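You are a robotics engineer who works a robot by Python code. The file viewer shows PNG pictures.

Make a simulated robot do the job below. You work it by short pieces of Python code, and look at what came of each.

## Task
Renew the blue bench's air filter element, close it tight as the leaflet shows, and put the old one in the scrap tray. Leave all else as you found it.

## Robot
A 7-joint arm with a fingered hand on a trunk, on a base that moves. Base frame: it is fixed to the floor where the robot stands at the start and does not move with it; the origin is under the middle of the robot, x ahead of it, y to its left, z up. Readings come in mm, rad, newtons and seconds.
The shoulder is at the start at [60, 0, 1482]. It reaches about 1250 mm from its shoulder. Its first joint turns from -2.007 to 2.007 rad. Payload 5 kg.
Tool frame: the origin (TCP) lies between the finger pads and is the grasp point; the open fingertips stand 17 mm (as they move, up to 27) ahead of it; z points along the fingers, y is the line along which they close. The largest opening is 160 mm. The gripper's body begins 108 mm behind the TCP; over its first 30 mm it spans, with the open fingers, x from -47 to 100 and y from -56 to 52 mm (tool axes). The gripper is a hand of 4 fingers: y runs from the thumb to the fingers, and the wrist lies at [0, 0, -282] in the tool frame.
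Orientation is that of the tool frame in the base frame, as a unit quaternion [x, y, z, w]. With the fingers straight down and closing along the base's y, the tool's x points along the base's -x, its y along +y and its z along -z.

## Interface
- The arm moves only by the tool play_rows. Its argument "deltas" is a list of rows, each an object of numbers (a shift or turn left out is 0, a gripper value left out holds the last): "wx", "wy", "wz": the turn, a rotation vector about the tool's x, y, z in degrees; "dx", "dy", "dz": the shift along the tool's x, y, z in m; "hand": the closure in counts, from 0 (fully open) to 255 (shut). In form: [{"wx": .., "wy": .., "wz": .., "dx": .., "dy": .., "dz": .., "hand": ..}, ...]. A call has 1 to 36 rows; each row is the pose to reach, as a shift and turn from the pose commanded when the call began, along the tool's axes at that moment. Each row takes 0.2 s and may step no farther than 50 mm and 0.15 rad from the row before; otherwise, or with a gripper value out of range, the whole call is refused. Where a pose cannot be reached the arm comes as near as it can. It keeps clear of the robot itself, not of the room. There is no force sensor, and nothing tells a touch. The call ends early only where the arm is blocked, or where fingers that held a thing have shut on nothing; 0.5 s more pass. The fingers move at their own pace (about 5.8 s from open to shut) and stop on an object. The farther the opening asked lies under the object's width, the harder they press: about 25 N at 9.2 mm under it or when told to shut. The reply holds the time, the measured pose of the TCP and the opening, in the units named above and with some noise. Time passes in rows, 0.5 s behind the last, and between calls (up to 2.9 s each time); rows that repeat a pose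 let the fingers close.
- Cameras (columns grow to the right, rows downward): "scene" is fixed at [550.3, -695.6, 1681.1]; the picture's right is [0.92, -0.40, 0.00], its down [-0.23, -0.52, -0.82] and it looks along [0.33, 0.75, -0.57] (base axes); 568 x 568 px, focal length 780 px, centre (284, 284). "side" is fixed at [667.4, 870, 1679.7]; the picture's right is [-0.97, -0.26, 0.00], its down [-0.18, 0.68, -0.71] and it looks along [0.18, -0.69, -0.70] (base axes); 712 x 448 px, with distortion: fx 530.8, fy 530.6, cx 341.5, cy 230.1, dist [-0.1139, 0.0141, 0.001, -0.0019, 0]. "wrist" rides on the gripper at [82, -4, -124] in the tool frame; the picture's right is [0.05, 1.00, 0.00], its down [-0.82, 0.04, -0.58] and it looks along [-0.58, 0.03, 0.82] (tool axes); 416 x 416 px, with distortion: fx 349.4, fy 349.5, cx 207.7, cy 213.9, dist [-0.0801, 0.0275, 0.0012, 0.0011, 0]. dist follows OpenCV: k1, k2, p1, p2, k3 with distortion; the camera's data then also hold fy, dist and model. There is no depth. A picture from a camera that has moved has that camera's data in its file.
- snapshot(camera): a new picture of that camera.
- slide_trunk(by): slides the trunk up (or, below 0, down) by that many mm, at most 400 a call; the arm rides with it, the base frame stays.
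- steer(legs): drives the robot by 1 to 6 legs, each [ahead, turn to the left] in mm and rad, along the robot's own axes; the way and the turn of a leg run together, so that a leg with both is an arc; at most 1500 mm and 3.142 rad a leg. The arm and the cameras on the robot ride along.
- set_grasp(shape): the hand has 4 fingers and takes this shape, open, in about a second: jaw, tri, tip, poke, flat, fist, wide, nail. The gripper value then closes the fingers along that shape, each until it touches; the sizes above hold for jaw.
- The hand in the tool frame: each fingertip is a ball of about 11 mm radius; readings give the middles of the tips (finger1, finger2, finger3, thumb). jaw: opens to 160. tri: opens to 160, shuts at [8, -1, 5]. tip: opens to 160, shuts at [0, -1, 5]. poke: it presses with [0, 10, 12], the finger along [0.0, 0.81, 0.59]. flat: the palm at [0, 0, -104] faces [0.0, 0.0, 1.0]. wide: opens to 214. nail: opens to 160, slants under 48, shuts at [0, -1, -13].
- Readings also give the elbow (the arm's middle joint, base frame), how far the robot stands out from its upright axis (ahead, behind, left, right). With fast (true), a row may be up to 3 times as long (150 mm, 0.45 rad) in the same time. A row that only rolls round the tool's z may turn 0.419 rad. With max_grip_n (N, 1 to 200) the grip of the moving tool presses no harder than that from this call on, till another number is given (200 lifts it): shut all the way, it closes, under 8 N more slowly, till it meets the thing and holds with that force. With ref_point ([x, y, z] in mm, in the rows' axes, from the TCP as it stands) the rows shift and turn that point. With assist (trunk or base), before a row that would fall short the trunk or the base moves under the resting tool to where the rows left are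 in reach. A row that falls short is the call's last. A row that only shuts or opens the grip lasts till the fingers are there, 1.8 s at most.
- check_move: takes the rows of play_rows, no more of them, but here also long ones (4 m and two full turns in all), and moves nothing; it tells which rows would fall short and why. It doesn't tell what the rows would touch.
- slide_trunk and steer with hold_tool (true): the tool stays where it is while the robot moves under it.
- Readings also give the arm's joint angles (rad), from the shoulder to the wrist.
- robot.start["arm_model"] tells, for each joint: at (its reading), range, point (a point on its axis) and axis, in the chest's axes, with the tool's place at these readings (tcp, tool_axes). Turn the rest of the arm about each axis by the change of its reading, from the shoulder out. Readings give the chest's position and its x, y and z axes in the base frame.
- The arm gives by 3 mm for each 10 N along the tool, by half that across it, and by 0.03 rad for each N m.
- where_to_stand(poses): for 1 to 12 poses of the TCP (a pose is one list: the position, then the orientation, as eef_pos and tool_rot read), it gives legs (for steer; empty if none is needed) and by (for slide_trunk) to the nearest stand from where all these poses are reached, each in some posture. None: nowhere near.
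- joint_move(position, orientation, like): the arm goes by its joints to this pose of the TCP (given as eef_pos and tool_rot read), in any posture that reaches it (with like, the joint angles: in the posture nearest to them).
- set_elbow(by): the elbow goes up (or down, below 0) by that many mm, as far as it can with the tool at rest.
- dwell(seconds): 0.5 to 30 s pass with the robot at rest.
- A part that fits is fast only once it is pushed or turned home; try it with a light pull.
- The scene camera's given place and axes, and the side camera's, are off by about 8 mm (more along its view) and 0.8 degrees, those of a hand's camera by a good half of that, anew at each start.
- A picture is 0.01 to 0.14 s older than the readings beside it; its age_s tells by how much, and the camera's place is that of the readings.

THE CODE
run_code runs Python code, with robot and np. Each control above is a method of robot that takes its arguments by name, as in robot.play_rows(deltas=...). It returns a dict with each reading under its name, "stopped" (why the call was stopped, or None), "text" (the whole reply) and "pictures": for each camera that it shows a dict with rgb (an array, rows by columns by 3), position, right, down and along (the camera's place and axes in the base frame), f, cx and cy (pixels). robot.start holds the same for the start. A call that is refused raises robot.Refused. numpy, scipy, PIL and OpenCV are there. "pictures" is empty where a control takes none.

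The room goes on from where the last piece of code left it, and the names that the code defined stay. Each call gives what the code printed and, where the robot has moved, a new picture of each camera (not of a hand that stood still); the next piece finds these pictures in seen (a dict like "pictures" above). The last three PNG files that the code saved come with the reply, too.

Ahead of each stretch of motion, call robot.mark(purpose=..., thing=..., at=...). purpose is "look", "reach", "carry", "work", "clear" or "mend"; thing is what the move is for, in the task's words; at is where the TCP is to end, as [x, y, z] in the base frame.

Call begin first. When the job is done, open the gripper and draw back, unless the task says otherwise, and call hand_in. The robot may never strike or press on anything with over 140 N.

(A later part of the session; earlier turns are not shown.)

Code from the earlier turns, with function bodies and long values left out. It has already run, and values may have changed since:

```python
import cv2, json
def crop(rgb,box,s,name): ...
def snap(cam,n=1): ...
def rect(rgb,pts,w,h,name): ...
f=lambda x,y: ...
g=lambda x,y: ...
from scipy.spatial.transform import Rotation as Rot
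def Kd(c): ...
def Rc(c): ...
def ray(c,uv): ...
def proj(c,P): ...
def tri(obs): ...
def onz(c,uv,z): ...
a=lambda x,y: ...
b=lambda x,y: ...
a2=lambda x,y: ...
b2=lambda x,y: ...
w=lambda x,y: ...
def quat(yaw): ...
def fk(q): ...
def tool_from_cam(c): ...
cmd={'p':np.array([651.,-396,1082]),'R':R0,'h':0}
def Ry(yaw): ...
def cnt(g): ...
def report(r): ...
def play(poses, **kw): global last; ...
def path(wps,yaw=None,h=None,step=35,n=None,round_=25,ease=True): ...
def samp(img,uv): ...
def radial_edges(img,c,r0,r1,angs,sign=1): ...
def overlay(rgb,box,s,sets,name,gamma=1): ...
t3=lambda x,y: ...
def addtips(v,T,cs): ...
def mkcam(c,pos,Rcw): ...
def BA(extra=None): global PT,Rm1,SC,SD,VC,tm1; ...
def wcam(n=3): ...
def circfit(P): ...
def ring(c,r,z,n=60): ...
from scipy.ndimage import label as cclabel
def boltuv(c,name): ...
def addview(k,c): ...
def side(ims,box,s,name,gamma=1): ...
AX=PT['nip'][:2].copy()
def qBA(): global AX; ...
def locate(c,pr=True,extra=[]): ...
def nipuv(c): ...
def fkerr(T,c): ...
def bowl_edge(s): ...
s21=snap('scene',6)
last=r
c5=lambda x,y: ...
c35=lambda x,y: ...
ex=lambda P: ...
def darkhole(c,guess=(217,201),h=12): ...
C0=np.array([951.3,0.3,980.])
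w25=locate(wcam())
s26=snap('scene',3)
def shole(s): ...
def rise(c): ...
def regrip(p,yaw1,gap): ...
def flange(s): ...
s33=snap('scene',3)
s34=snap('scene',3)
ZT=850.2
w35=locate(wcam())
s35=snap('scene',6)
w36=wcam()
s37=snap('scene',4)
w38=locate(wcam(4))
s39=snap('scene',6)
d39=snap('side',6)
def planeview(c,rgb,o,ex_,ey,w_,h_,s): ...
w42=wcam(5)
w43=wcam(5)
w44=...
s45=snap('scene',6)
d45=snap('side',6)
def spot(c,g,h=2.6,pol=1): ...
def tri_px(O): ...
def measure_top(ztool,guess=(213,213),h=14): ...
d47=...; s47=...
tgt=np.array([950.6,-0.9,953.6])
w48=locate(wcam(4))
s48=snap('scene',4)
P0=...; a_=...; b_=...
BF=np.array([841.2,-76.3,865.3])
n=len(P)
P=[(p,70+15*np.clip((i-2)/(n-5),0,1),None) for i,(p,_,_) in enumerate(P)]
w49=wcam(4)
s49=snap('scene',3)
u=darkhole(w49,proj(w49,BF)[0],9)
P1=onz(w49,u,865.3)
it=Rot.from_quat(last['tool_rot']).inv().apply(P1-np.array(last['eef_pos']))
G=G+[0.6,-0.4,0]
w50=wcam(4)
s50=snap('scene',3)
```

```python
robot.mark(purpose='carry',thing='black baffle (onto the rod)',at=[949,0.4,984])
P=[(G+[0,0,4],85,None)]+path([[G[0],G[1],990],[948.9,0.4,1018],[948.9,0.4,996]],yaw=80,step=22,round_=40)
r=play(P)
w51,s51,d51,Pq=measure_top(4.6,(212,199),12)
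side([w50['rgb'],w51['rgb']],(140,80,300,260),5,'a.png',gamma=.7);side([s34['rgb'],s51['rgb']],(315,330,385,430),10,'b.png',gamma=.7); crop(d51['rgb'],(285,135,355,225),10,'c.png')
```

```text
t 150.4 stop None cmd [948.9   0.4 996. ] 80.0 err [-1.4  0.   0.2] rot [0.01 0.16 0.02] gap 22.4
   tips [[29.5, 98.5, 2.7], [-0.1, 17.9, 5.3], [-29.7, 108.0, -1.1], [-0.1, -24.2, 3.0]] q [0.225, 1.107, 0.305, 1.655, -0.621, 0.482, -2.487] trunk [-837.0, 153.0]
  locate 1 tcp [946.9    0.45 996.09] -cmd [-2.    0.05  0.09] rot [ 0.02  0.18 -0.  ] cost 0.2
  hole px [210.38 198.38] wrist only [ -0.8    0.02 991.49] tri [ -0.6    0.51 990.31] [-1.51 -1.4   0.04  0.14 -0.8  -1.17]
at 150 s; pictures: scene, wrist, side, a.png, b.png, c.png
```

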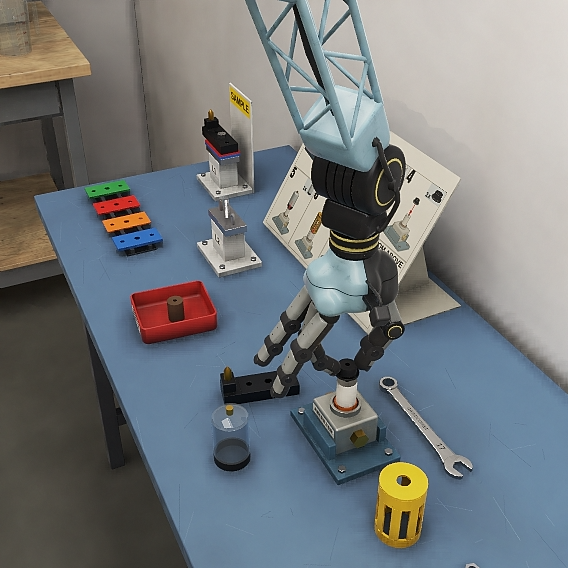

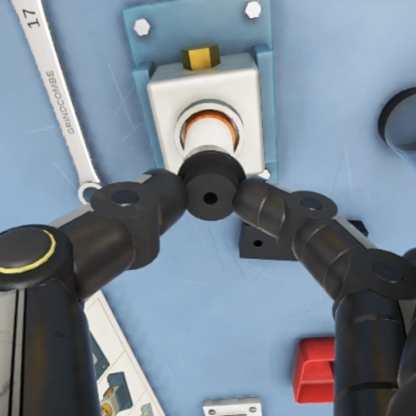

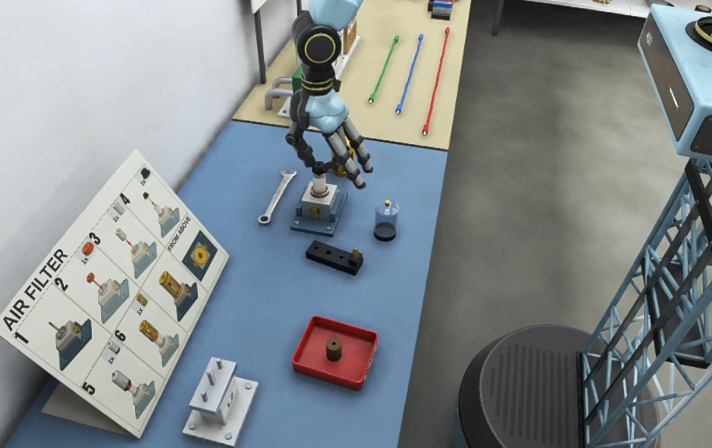

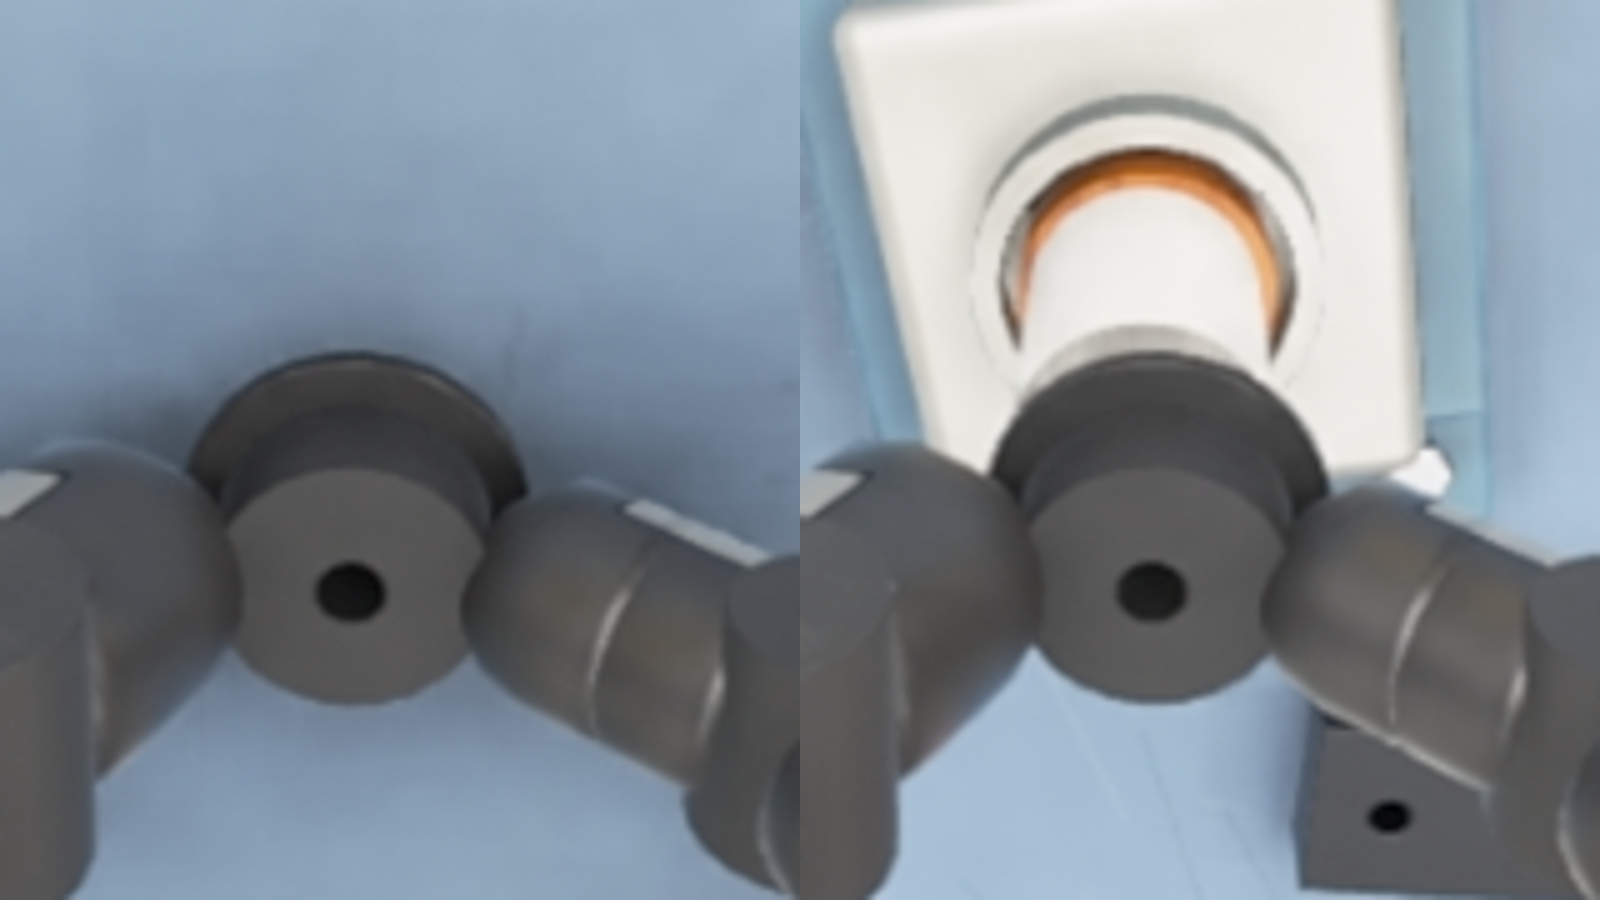

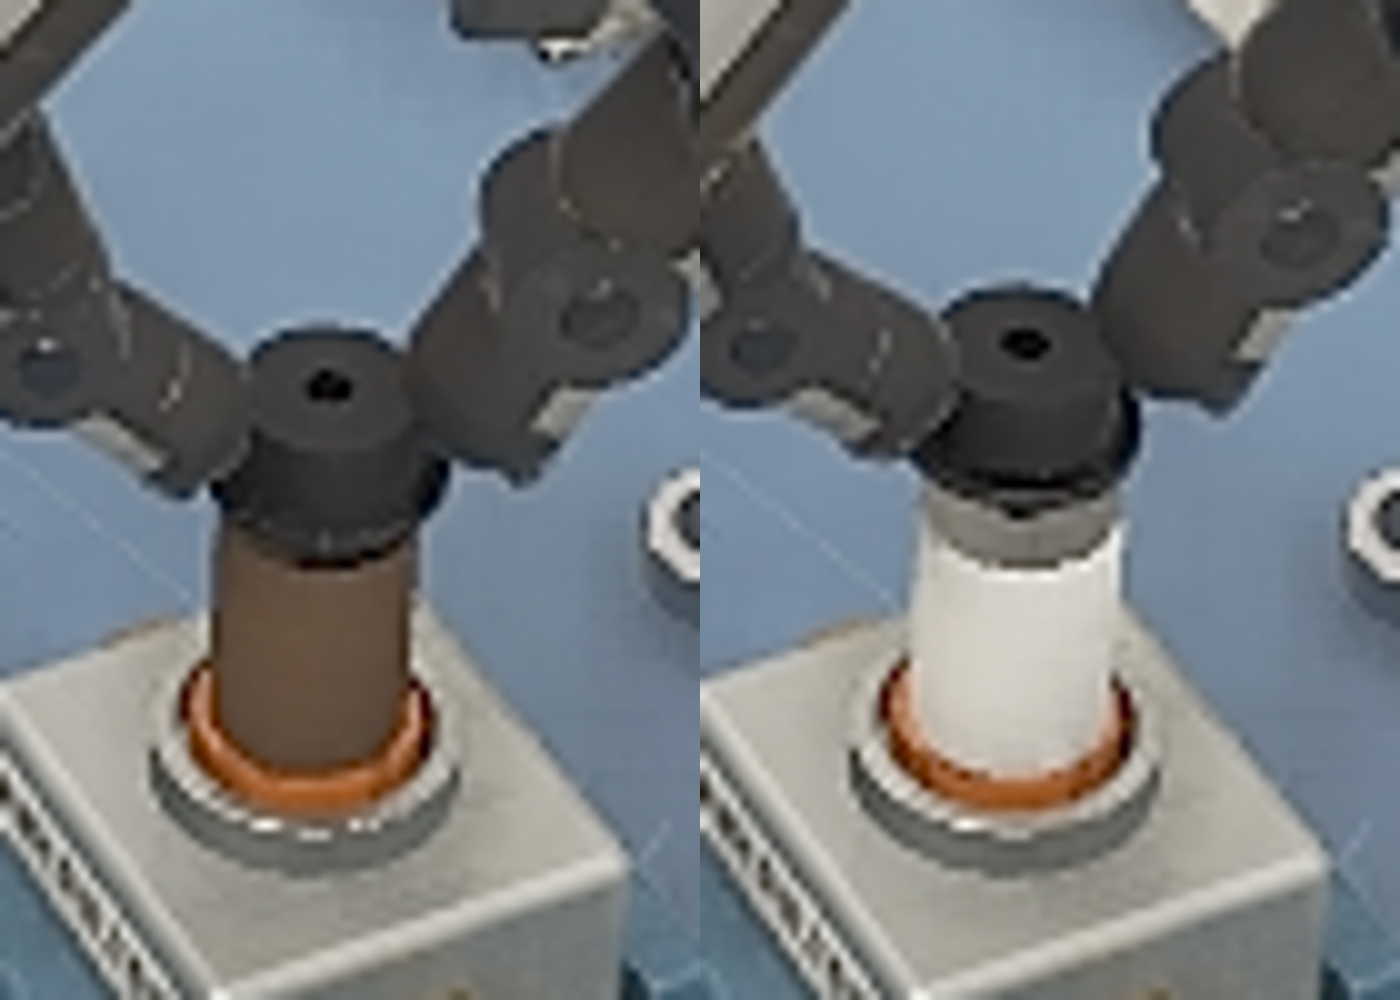

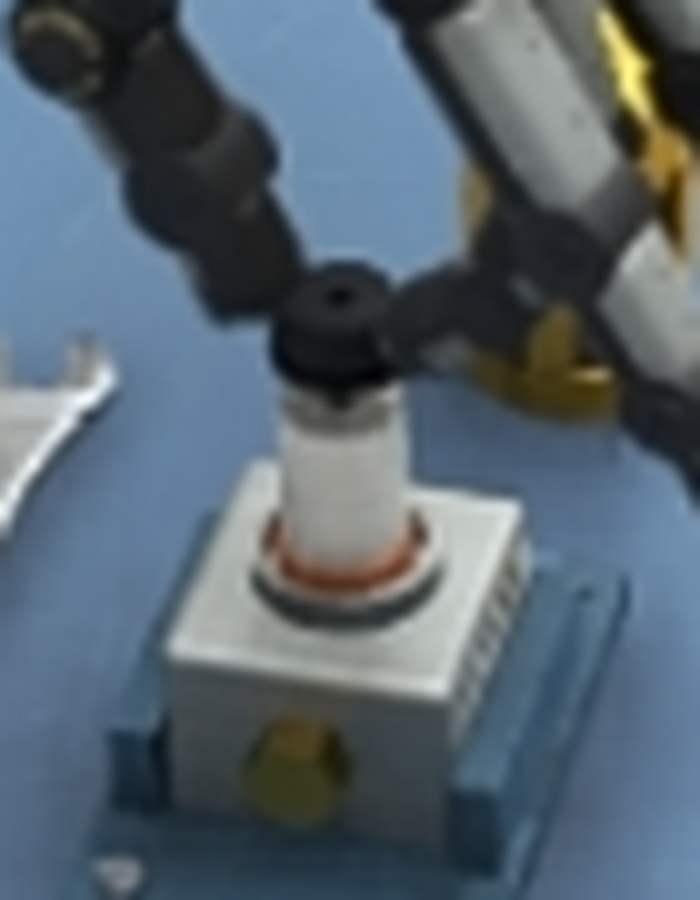

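```python
r=play(path([cmd['p']+[.6,-.3,-4]],n=2))
w52,s52,d52,Pq=measure_top(5.2,(212,199),12)
off=Pq[:2]-AX
if np.linalg.norm(off)<.9:
    r=play(path([cmd['p']+[-off[0]*.6,-off[1]*.6,-(Pq[2]-978.8)]],n=4,ease=False))
    w53,s53,d53,Pq=measure_top(5.2,(212,199),12)
    side([w52['rgb'],w53['rgb']],(140,80,300,260),5,'a.png',gamma=.7);side([s33['rgb'],s53['rgb']],(315,330,385,430),10,'b.png',gamma=.7)
```

```text
t 151.2 stop None cmd [949.5   0.1 992. ] 80.0 err [-1.2 -1.2 -0.5] rot [0.01 0.16 0.02] gap 22.4
   tips [[29.5, 98.5, 2.7], [-0.1, 17.9, 5.3], [-29.7, 108.0, -1.1], [-0.1, -24.2, 3.0]] q [0.223, 1.114, 0.304, 1.651, -0.623, 0.476, -2.485] trunk [-837.0, 153.0]
  locate 1 tcp [947.91  -0.16 991.52] -cmd [-1.59 -0.26 -0.48] rot [0.03 0.17 0.03] cost 0.6
  hole px [210.43 198.39] wrist only [  0.22  -0.19 986.32] tri [  0.16  -0.59 986.75] [-0.51 -0.57 -0.87 -0.09  0.09 -0.58]
t 152.3 stop None cmd [949.4    0.45 984.05] 80.0 err [-0.   -0.35 -1.25] rot [0.01 0.16 0.02] gap 22.4
   tips [[29.5, 98.5, 2.7], [-0.4, 18.9, 5.8], [-29.7, 108.0, -1.1], [-0.4, -23.0, 3.1]] q [0.22, 1.127, 0.298, 1.642, -0.627, 0.471, -2.484] trunk [-837.0, 153.0]
  locate 1 tcp [948.51   0.48 982.66] -cmd [-0.9   0.02 -1.39] rot [ 0.02  0.18 -0.01] cost 0.5
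  hole px [211.36 198.62] wrist only [  0.42   0.61 977.46] tri [  0.1   -0.64 979.65] [ 1.57  0.67 -0.42  0.2   1.02  0.64]
at 152 s; pictures: scene, wrist, side, a.png, b.png
```

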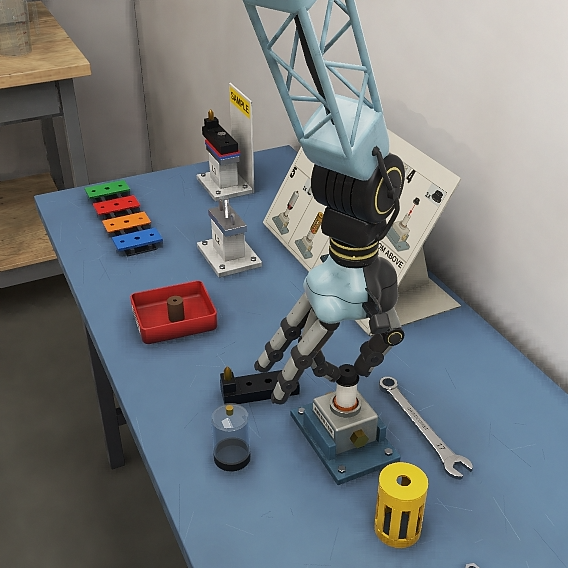

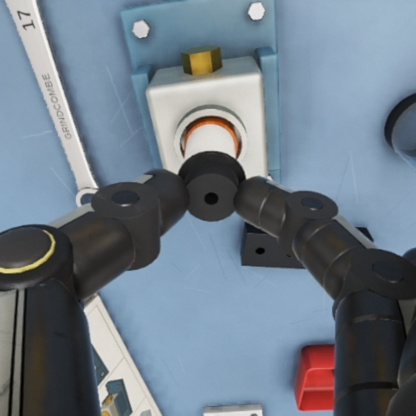

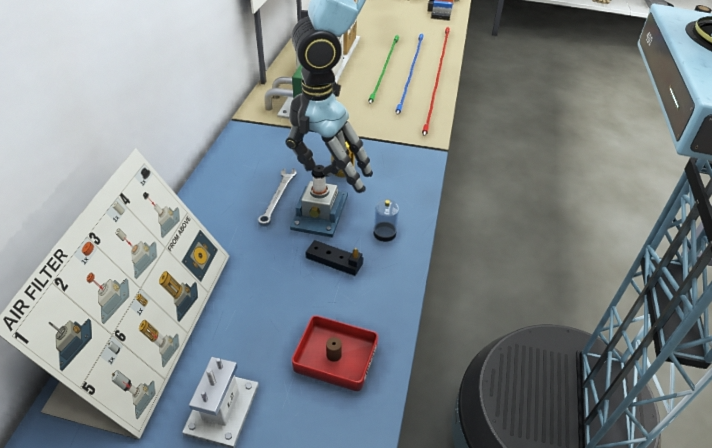

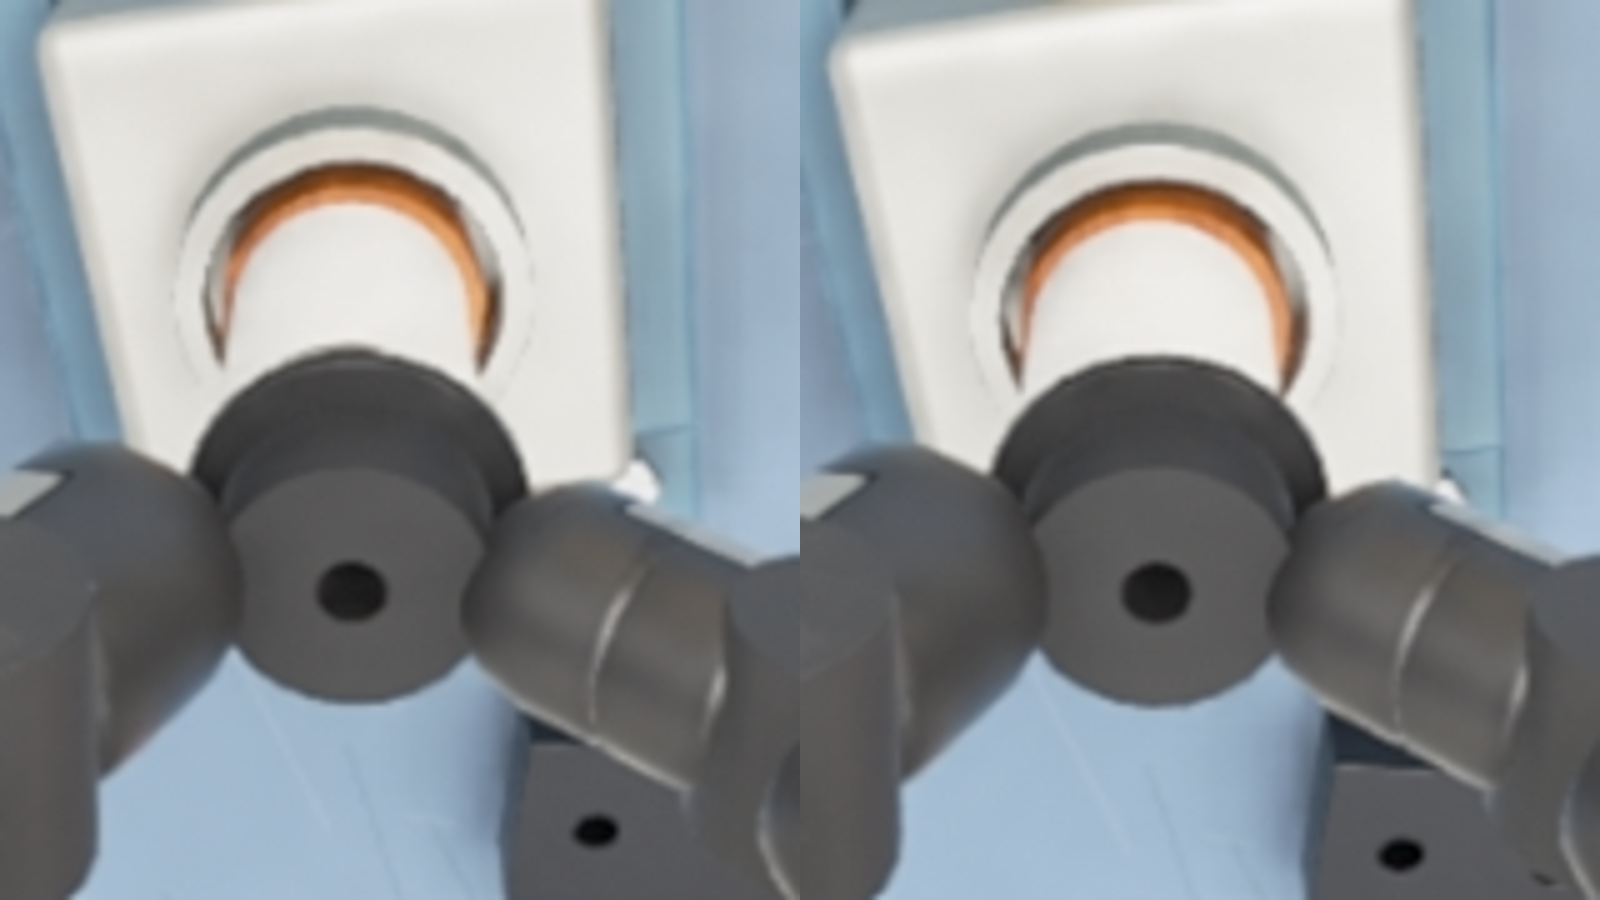

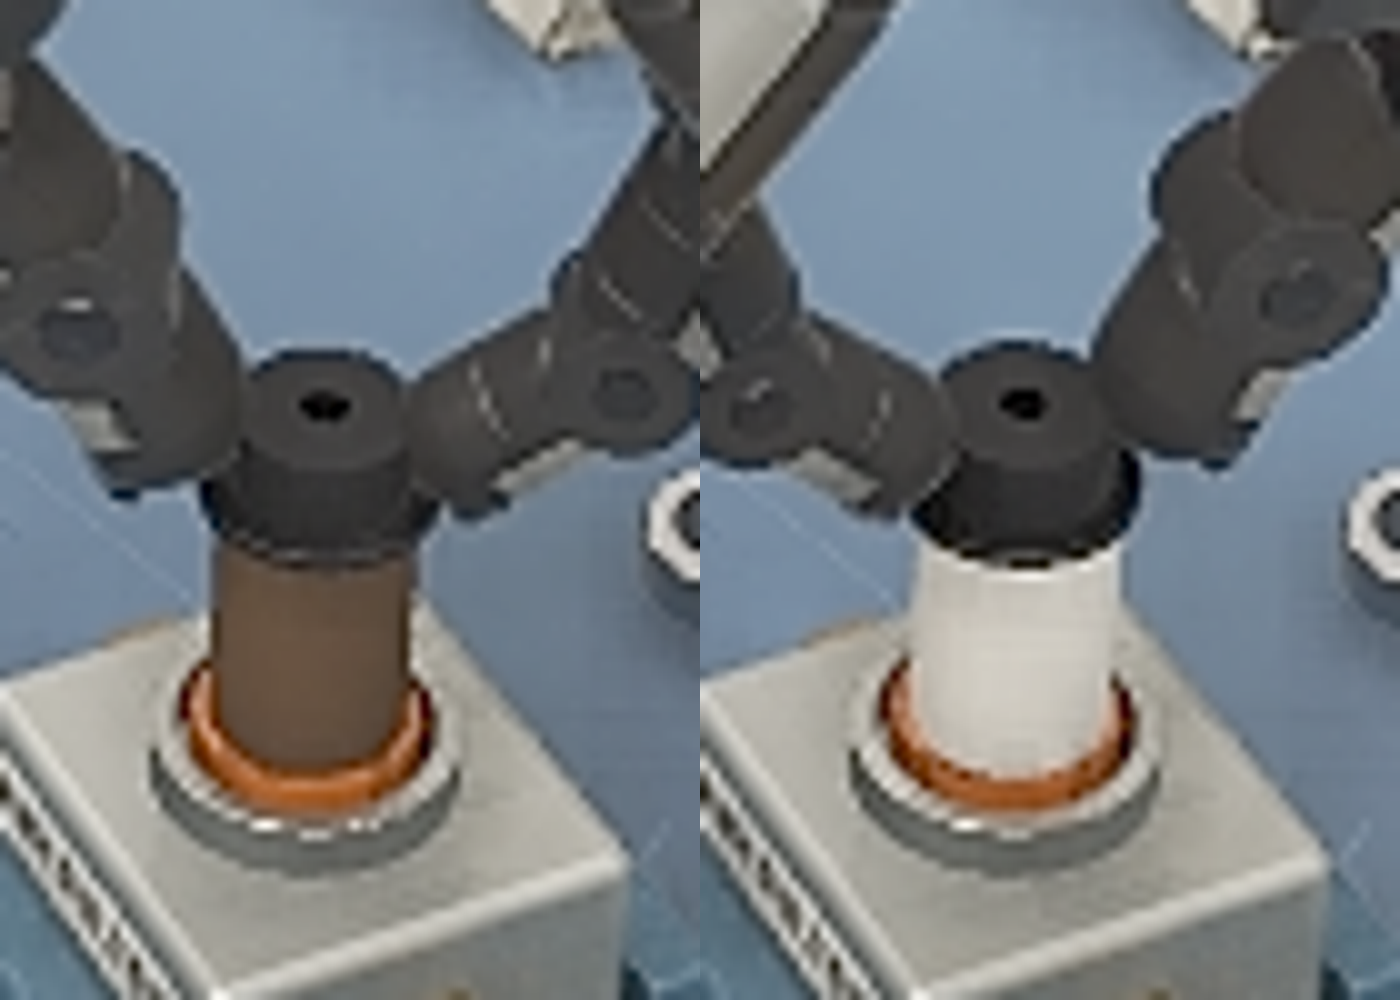

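```python
def screw(yaw1,z1,off0=(0,0),off1=None,n=None,c1=None,zfirst=0,ease=True):
    off0=np.r_[off0,0.]; off1=off0 if off1 is None else np.r_[off1,0.]
    y0=cmd['yaw']; c0=cmd['p']+Ry(y0).apply(off0); c1=np.r_[c0[:2] if c1 is None else c1,z1]
    n=n or int(np.ceil(abs(yaw1-y0)/15)); t=np.arange(1,n+1)/n; u=t-0.3*np.sin(2*np.pi*t)/(2*np.pi) if ease else t
    out=[]
    for i,x in enumerate(u):
        y=y0+(yaw1-y0)*x; c=c0+(c1-c0)*x; c[2]=c0[2]+zfirst*min(1,(i+1)/2)+(z1-c0[2]-zfirst)*x
        out.append((c-Ry(y).apply(off0+(off1-off0)*x),y,None))
    return out
def szhole(s):
    u=spot(s,(347.4,371.2)); u0=spot(s21,(347.3,372)); return round((u0[1]-u[1])/0.56,2)
robot.mark(purpose='work',thing='black baffle (screw on)',at=[950,0,981])
r=play(screw(-120,981.8,(.3,-2.2),(.2,-1.5),c1=C0[:2]+[-.2,-.2],zfirst=-1.6,n=15))
w54=locate(wcam()); s54=snap('scene',4); print(rise(w54),[szhole(s) for s in (s26,s33,s53,s54)])
side([w53['rgb'],w54['rgb']],(140,80,300,260),5,'a.png',gamma=.7);side([s33['rgb'],s54['rgb']],(315,330,385,430),10,'b.png',gamma=.7)
```

```text
t 155.6 stop None cmd [952.3   -0.82 981.8 ] -120.0 err [-1.7  -1.28  0.7 ] rot [-0.04 -0.16  0.  ] gap 22.7
   tips [[29.5, 98.5, 2.7], [-0.4, 18.9, 5.8], [-29.7, 108.0, -1.1], [-0.4, -23.0, 3.1]] q [-0.269, 1.145, -0.37, 1.637, 0.745, 0.506, -0.045] trunk [-837.0, 153.0]
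  locate 2 tcp [951.54  -1.58 982.43] -cmd [-0.76 -0.76  0.63] rot [-0.   -0.16  0.44] cost 3.5
(np.float64(2.88), array([211.54, 199.5 ]), np.float64(-0.68)) [np.float64(0.13), np.float64(2.53), np.float64(3.14), np.float64(2.44)]
at 156 s; pictures: scene, wrist, side, a.png, b.png
```

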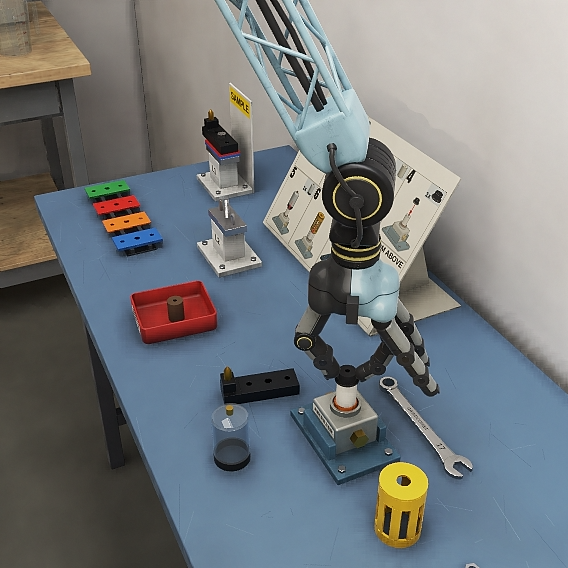

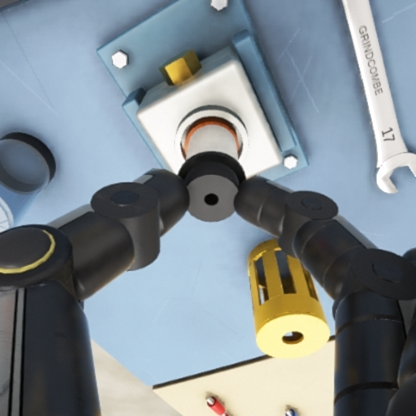

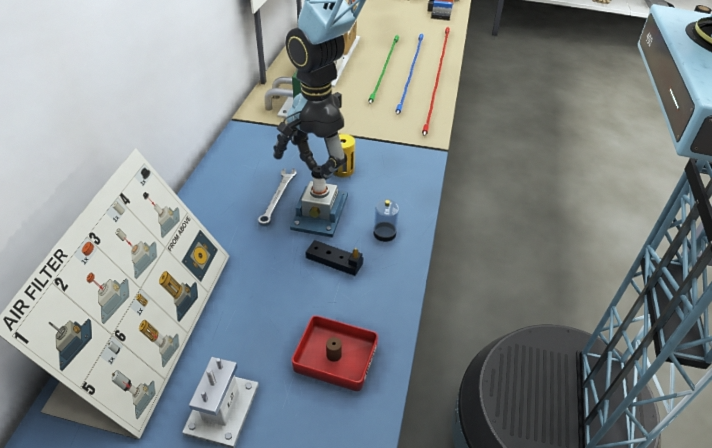

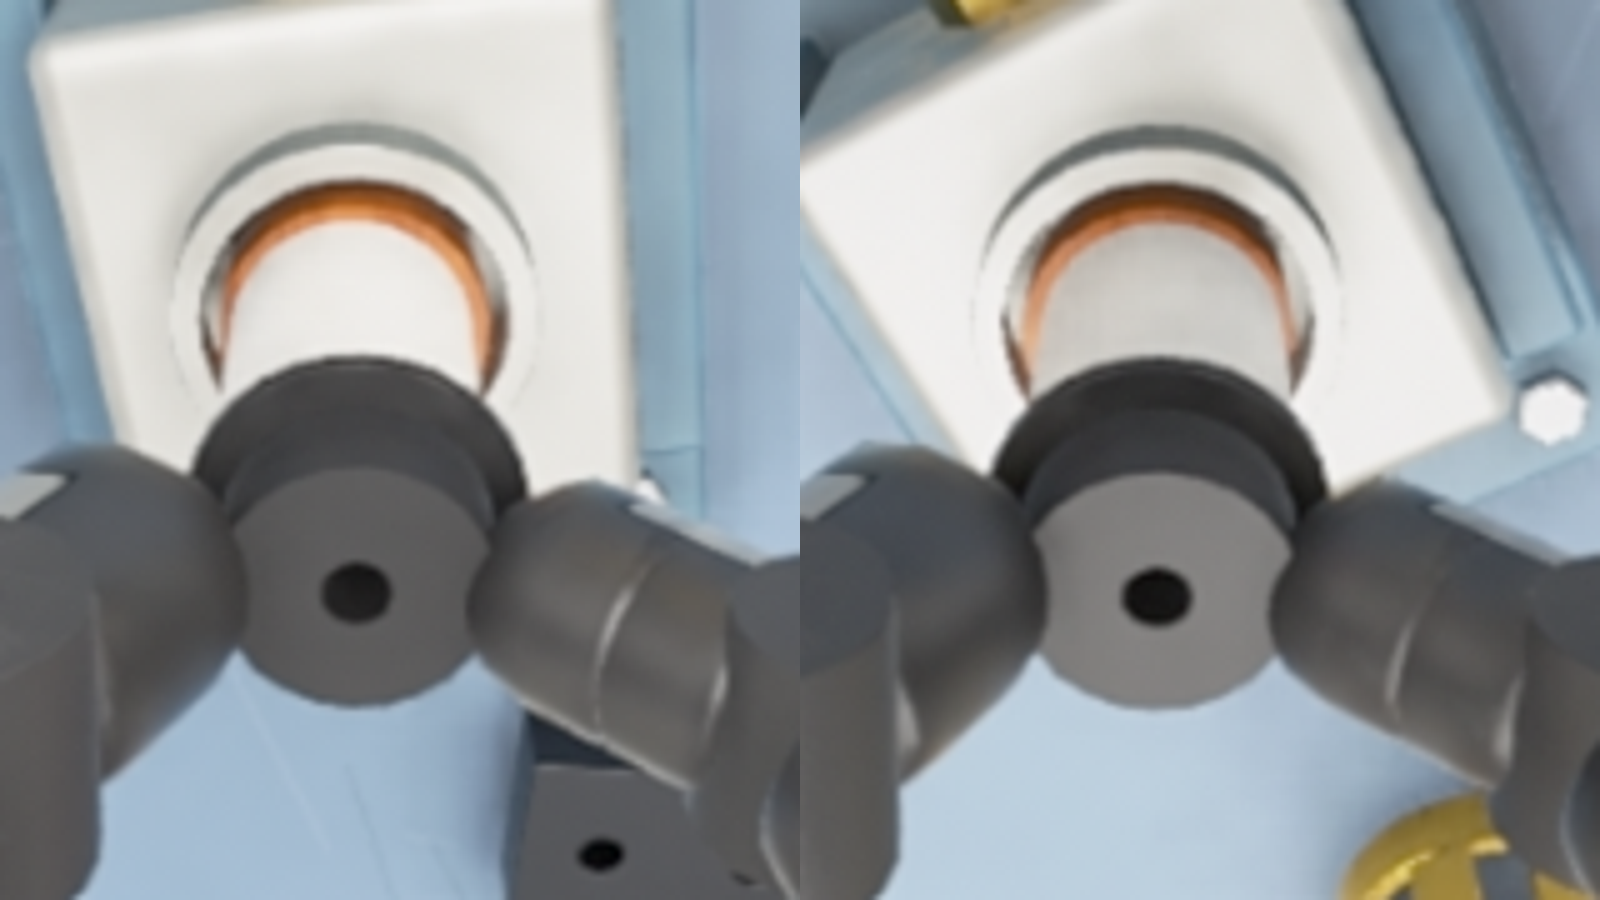

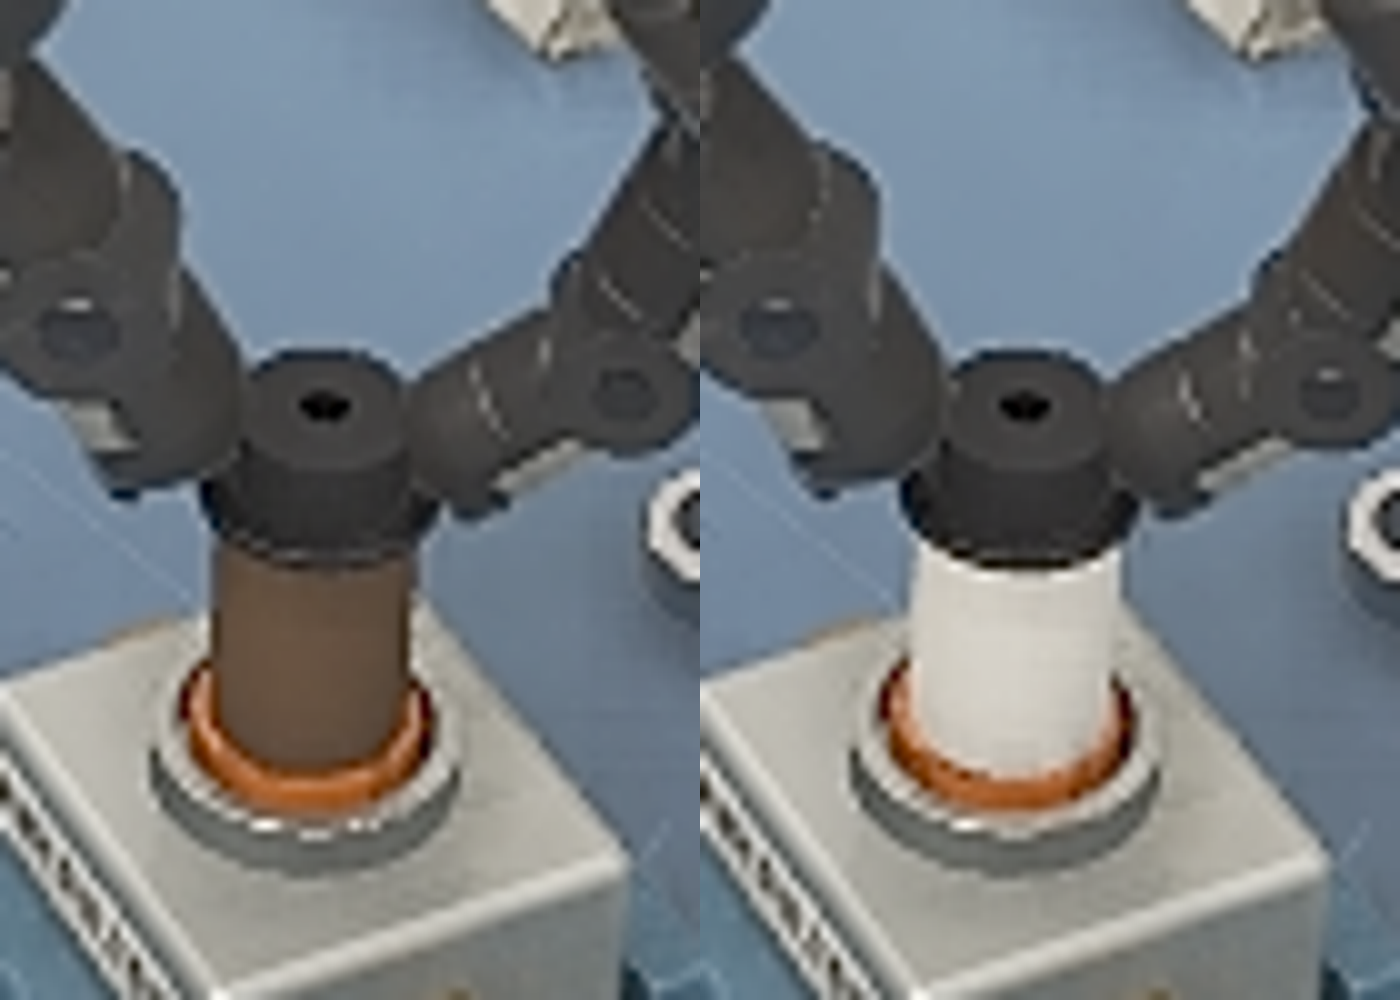

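```python
r=play(screw(-279,981.8,(.2,-1.5),(.1,-1.2),c1=C0[:2],n=11))
Cq=C0+[0,0,1.6]
y0=cmd['yaw']; p0=cmd['p'].copy()
r=play([(p0,y0,cnt(40))]+[(p0+(Cq-p0)*k/18,y0+399*k/18,None) for k in range(1,19)]+[(Cq,120,255)],max_grip_n=22)
w55=locate(wcam()); print(rise(w55))
r=play(screw(-279,Cq[2]-1.5,n=24))
w56=locate(wcam()); s56=snap('scene',4); print(rise(w56),szhole(s56))
side([w55['rgb'],w56['rgb']],(140,80,300,260),5,'a.png',gamma=.7);side([s21['rgb'],s56['rgb']],(315,330,385,430),10,'b.png',gamma=.7)
```

```text
t 158.2 stop None cmd [950.13   0.59 981.8 ] -279.0 err [-0.23  0.61 -0.2 ] rot [ 0.07 -0.09 -0.08] gap 23.2
   tips [[29.5, 98.5, 2.7], [-0.4, 18.9, 5.8], [-29.7, 108.0, -1.1], [-0.4, -23.0, 3.1]] q [-0.553, 1.323, -0.791, 1.641, 1.297, 0.801, 2.426] trunk [-837.0, 153.0]
t 165.4 stop None cmd [951.3   0.3 981.6] 120 err [-0.8  0.1 -1.9] rot [ 0.02  0.26 -0.  ] gap 22.5
   tips [[30.1, 110.0, -4.0], [-0.4, 20.6, 4.8], [-30.2, 109.3, -1.7], [0.2, -21.2, 2.8]] q [0.508, 1.286, 0.721, 1.634, -1.213, 0.745, -2.826] trunk [-837.0, 153.0]
  locate 2 tcp [949.92   0.02 980.54] -cmd [-1.38 -0.28 -1.06] rot [0.01 0.27 0.01] cost 0.6
(np.float64(1.76), array([215.52, 201.2 ]), np.float64(-0.3))
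t 170.6 stop None cmd [951.3   0.3 980.1] -279.0 err [-0.8  1.   0.6] rot [-0.15  0.17 -0.41] gap 21.5
   tips [[30.3, 99.5, 4.1], [0.8, 20.2, 5.5], [-30.2, 95.1, 5.0], [0.0, -22.2, 3.9]] q [-0.377, 1.197, -0.522, 1.635, 0.977, 0.595, 2.588] trunk [-837.0, 153.0]
  locate 1 tcp [949.84   1.5  980.59] -cmd [-1.46  1.2   0.49] rot [-0.14  0.19 -0.43] cost 0.3
(np.float64(3.3), array([214.57, 200.66]), np.float64(-0.44)) 1.02
at 171 s; pictures: scene, wrist, side, a.png, b.png
```

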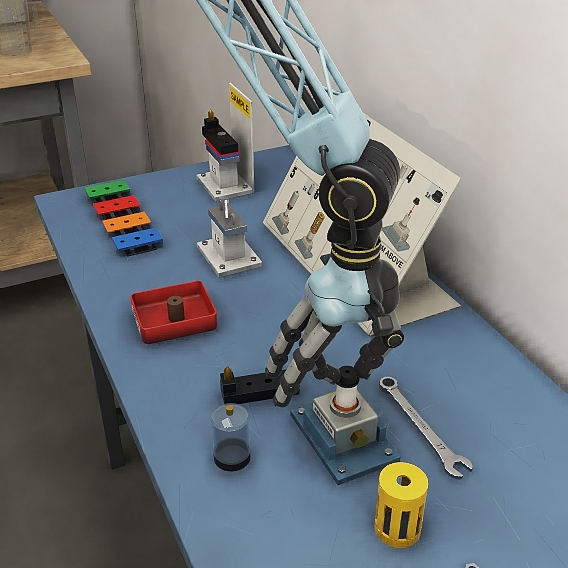

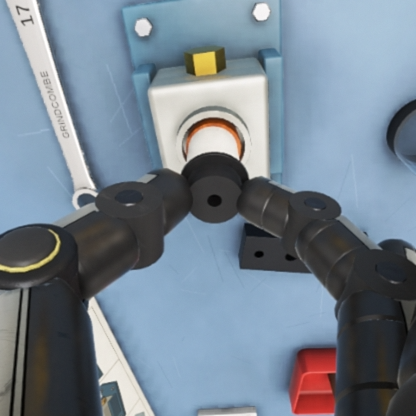

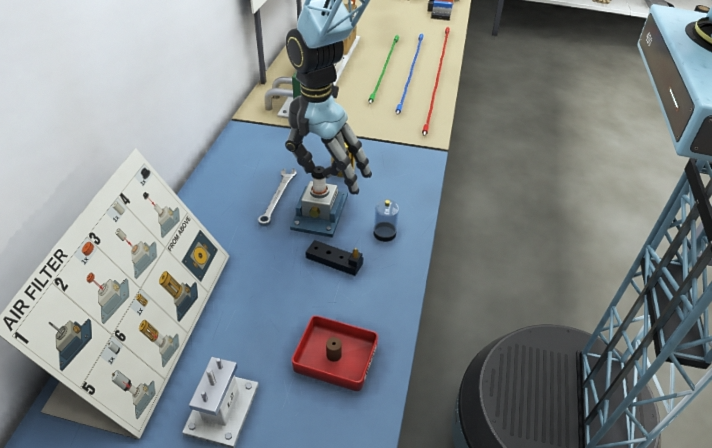

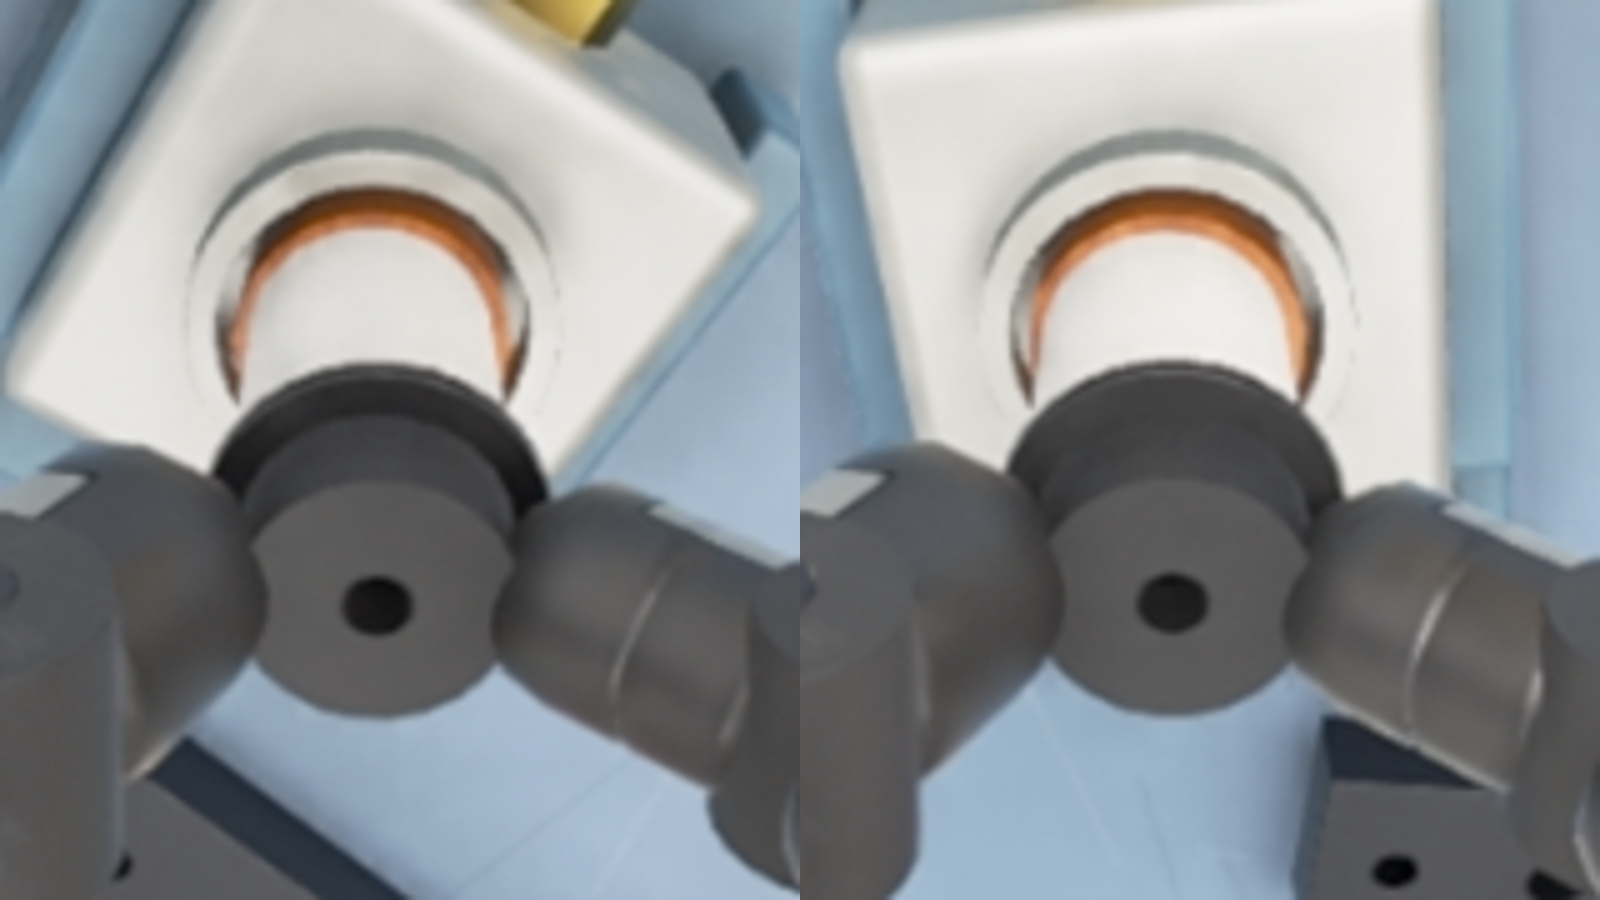

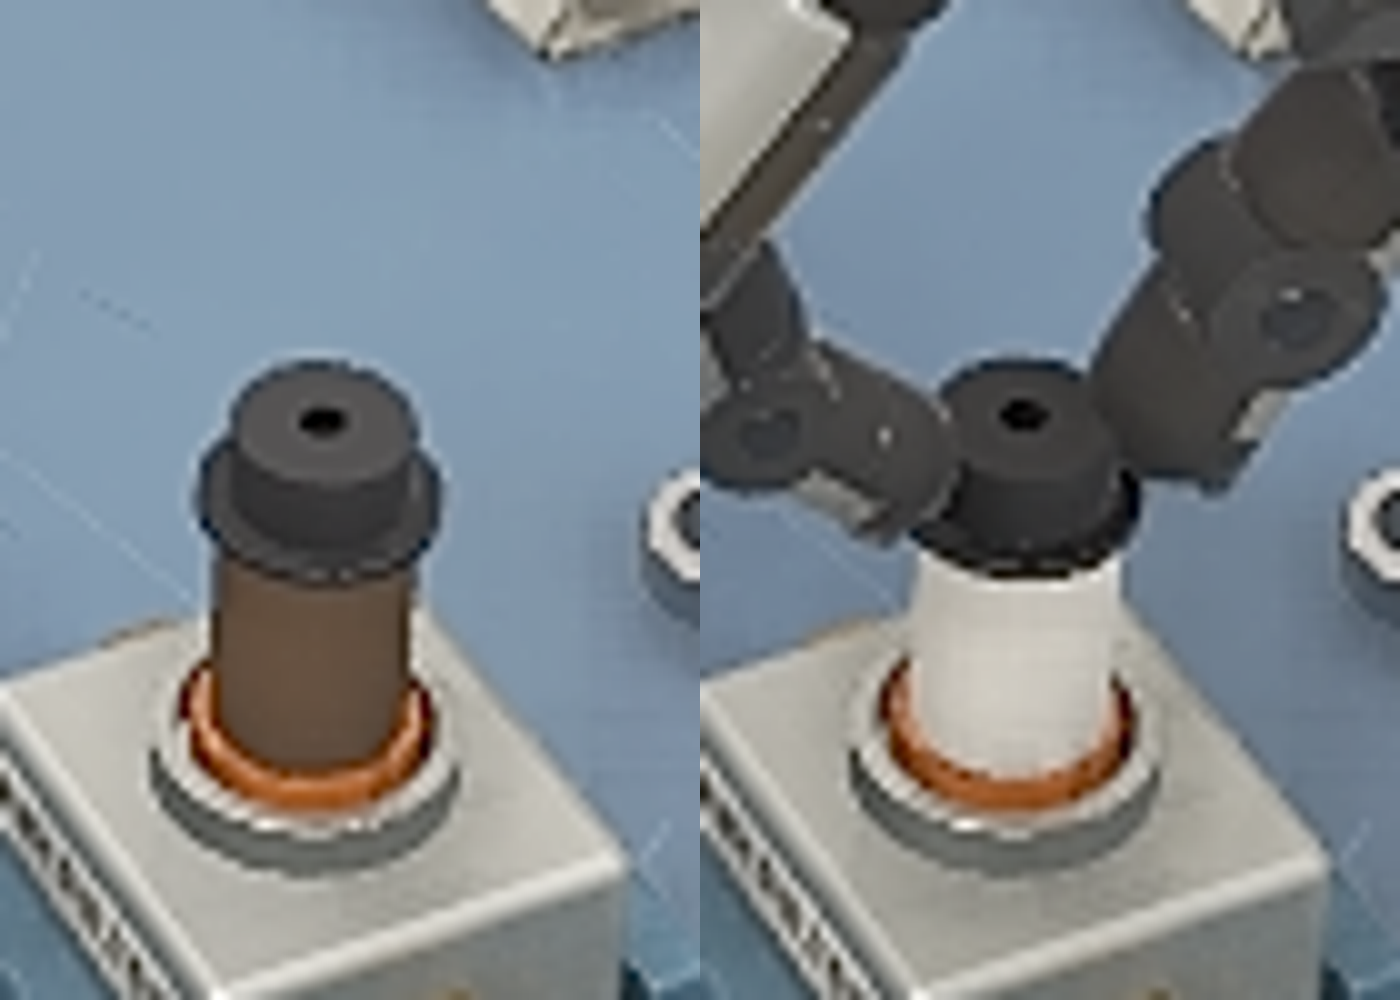

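```python
def boltuv(c,name):
    uv=proj(c,PT[name])[0]; h=16; u,v=int(uv[0]),int(uv[1])
    if u<9 or v<9 or u>407 or v>407: return None
    im=np.pad(c['rgb'][:,:,0],h); pt=im[v:v+2*h,u:u+2*h]; top=np.median(pt[h-2:h+3,h-2:h+3])
    if top<140: return None
    up=cv2.resize(pt,None,fx=4,fy=4,interpolation=cv2.INTER_CUBIC)
    L,n=cclabel(up>top*.8); m=L==L[4*h,4*h]
    if L[4*h,4*h]==0 or m[0].any() or m[-1].any() or m[:,0].any() or m[:,-1].any(): return None
    ex_=cv2.contourArea(np.float32(proj(c,ring(PT[name],5.2,PT[name][2]))))
    if not .8<m.sum()/16/ex_<1.2: return None
    yy,xx=np.nonzero(m); return np.array([u-h+(xx.mean()+.5)/4,v-h+(yy.mean()+.5)/4])
Cq=C0+[0,0,0.4]
r=regrip(Cq,120,40)
w57=locate(wcam()); print(rise(w57))
r=play(screw(-195,Cq[2]-1.0,n=20)+[(Cq+[0,0,-1],-195-5*k,None) for k in range(1,5)])
w58=locate(wcam()); s58=snap('scene',4); print(rise(w58),szhole(s58),fkerr(last,cmd))
side([w25['rgb'],w58['rgb']],(140,80,300,260),5,'a.png',gamma=.7);side([s21['rgb'],s58['rgb']],(315,330,385,430),10,'b.png',gamma=.7)
```

```text
t 177.5 stop None cmd [951.3   0.3 980.4] 120 err [-1.8  0.7 -2.6] rot [-0.13  0.47  0.1 ] gap 22.2
   tips [[29.4, 116.4, -7.4], [0.0, 21.3, 6.1], [-29.8, 118.0, -8.3], [0.4, -23.0, 4.0]] q [0.644, 1.44, 0.956, 1.632, -1.449, 0.962, -2.761] trunk [-837.0, 153.0]
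  locate 2 tcp [949.3   -0.01 979.05] -cmd [-2.   -0.31 -1.35] rot [-0.14  0.47  0.17] cost 1.5
(np.float64(0.44), array([214.35, 200.84]), np.float64(-0.27))
t 182.8 stop None cmd [951.3   0.3 979.4] -215 err [-1.3 -1.1  0. ] rot [-0.15  0.29 -0.38] gap 21.0
   tips [[30.3, 94.7, 4.0], [0.3, 19.0, 6.3], [-29.4, 95.2, 3.7], [0.1, -22.7, 3.7]] q [-0.052, 1.108, -0.07, 1.634, 0.154, 0.412, 2.066] trunk [-837.0, 153.0]
  locate 3 tcp [948.99  -0.87 979.25] -cmd [-2.31 -1.17 -0.15] rot [-0.11  0.28  0.01] cost 3.3
(np.float64(0.18), array([213.16, 200.15]), np.float64(-0.22)) -8.01 [-0.07  0.4  -0.31]
at 183 s; pictures: scene, wrist, side, a.png, b.png
```

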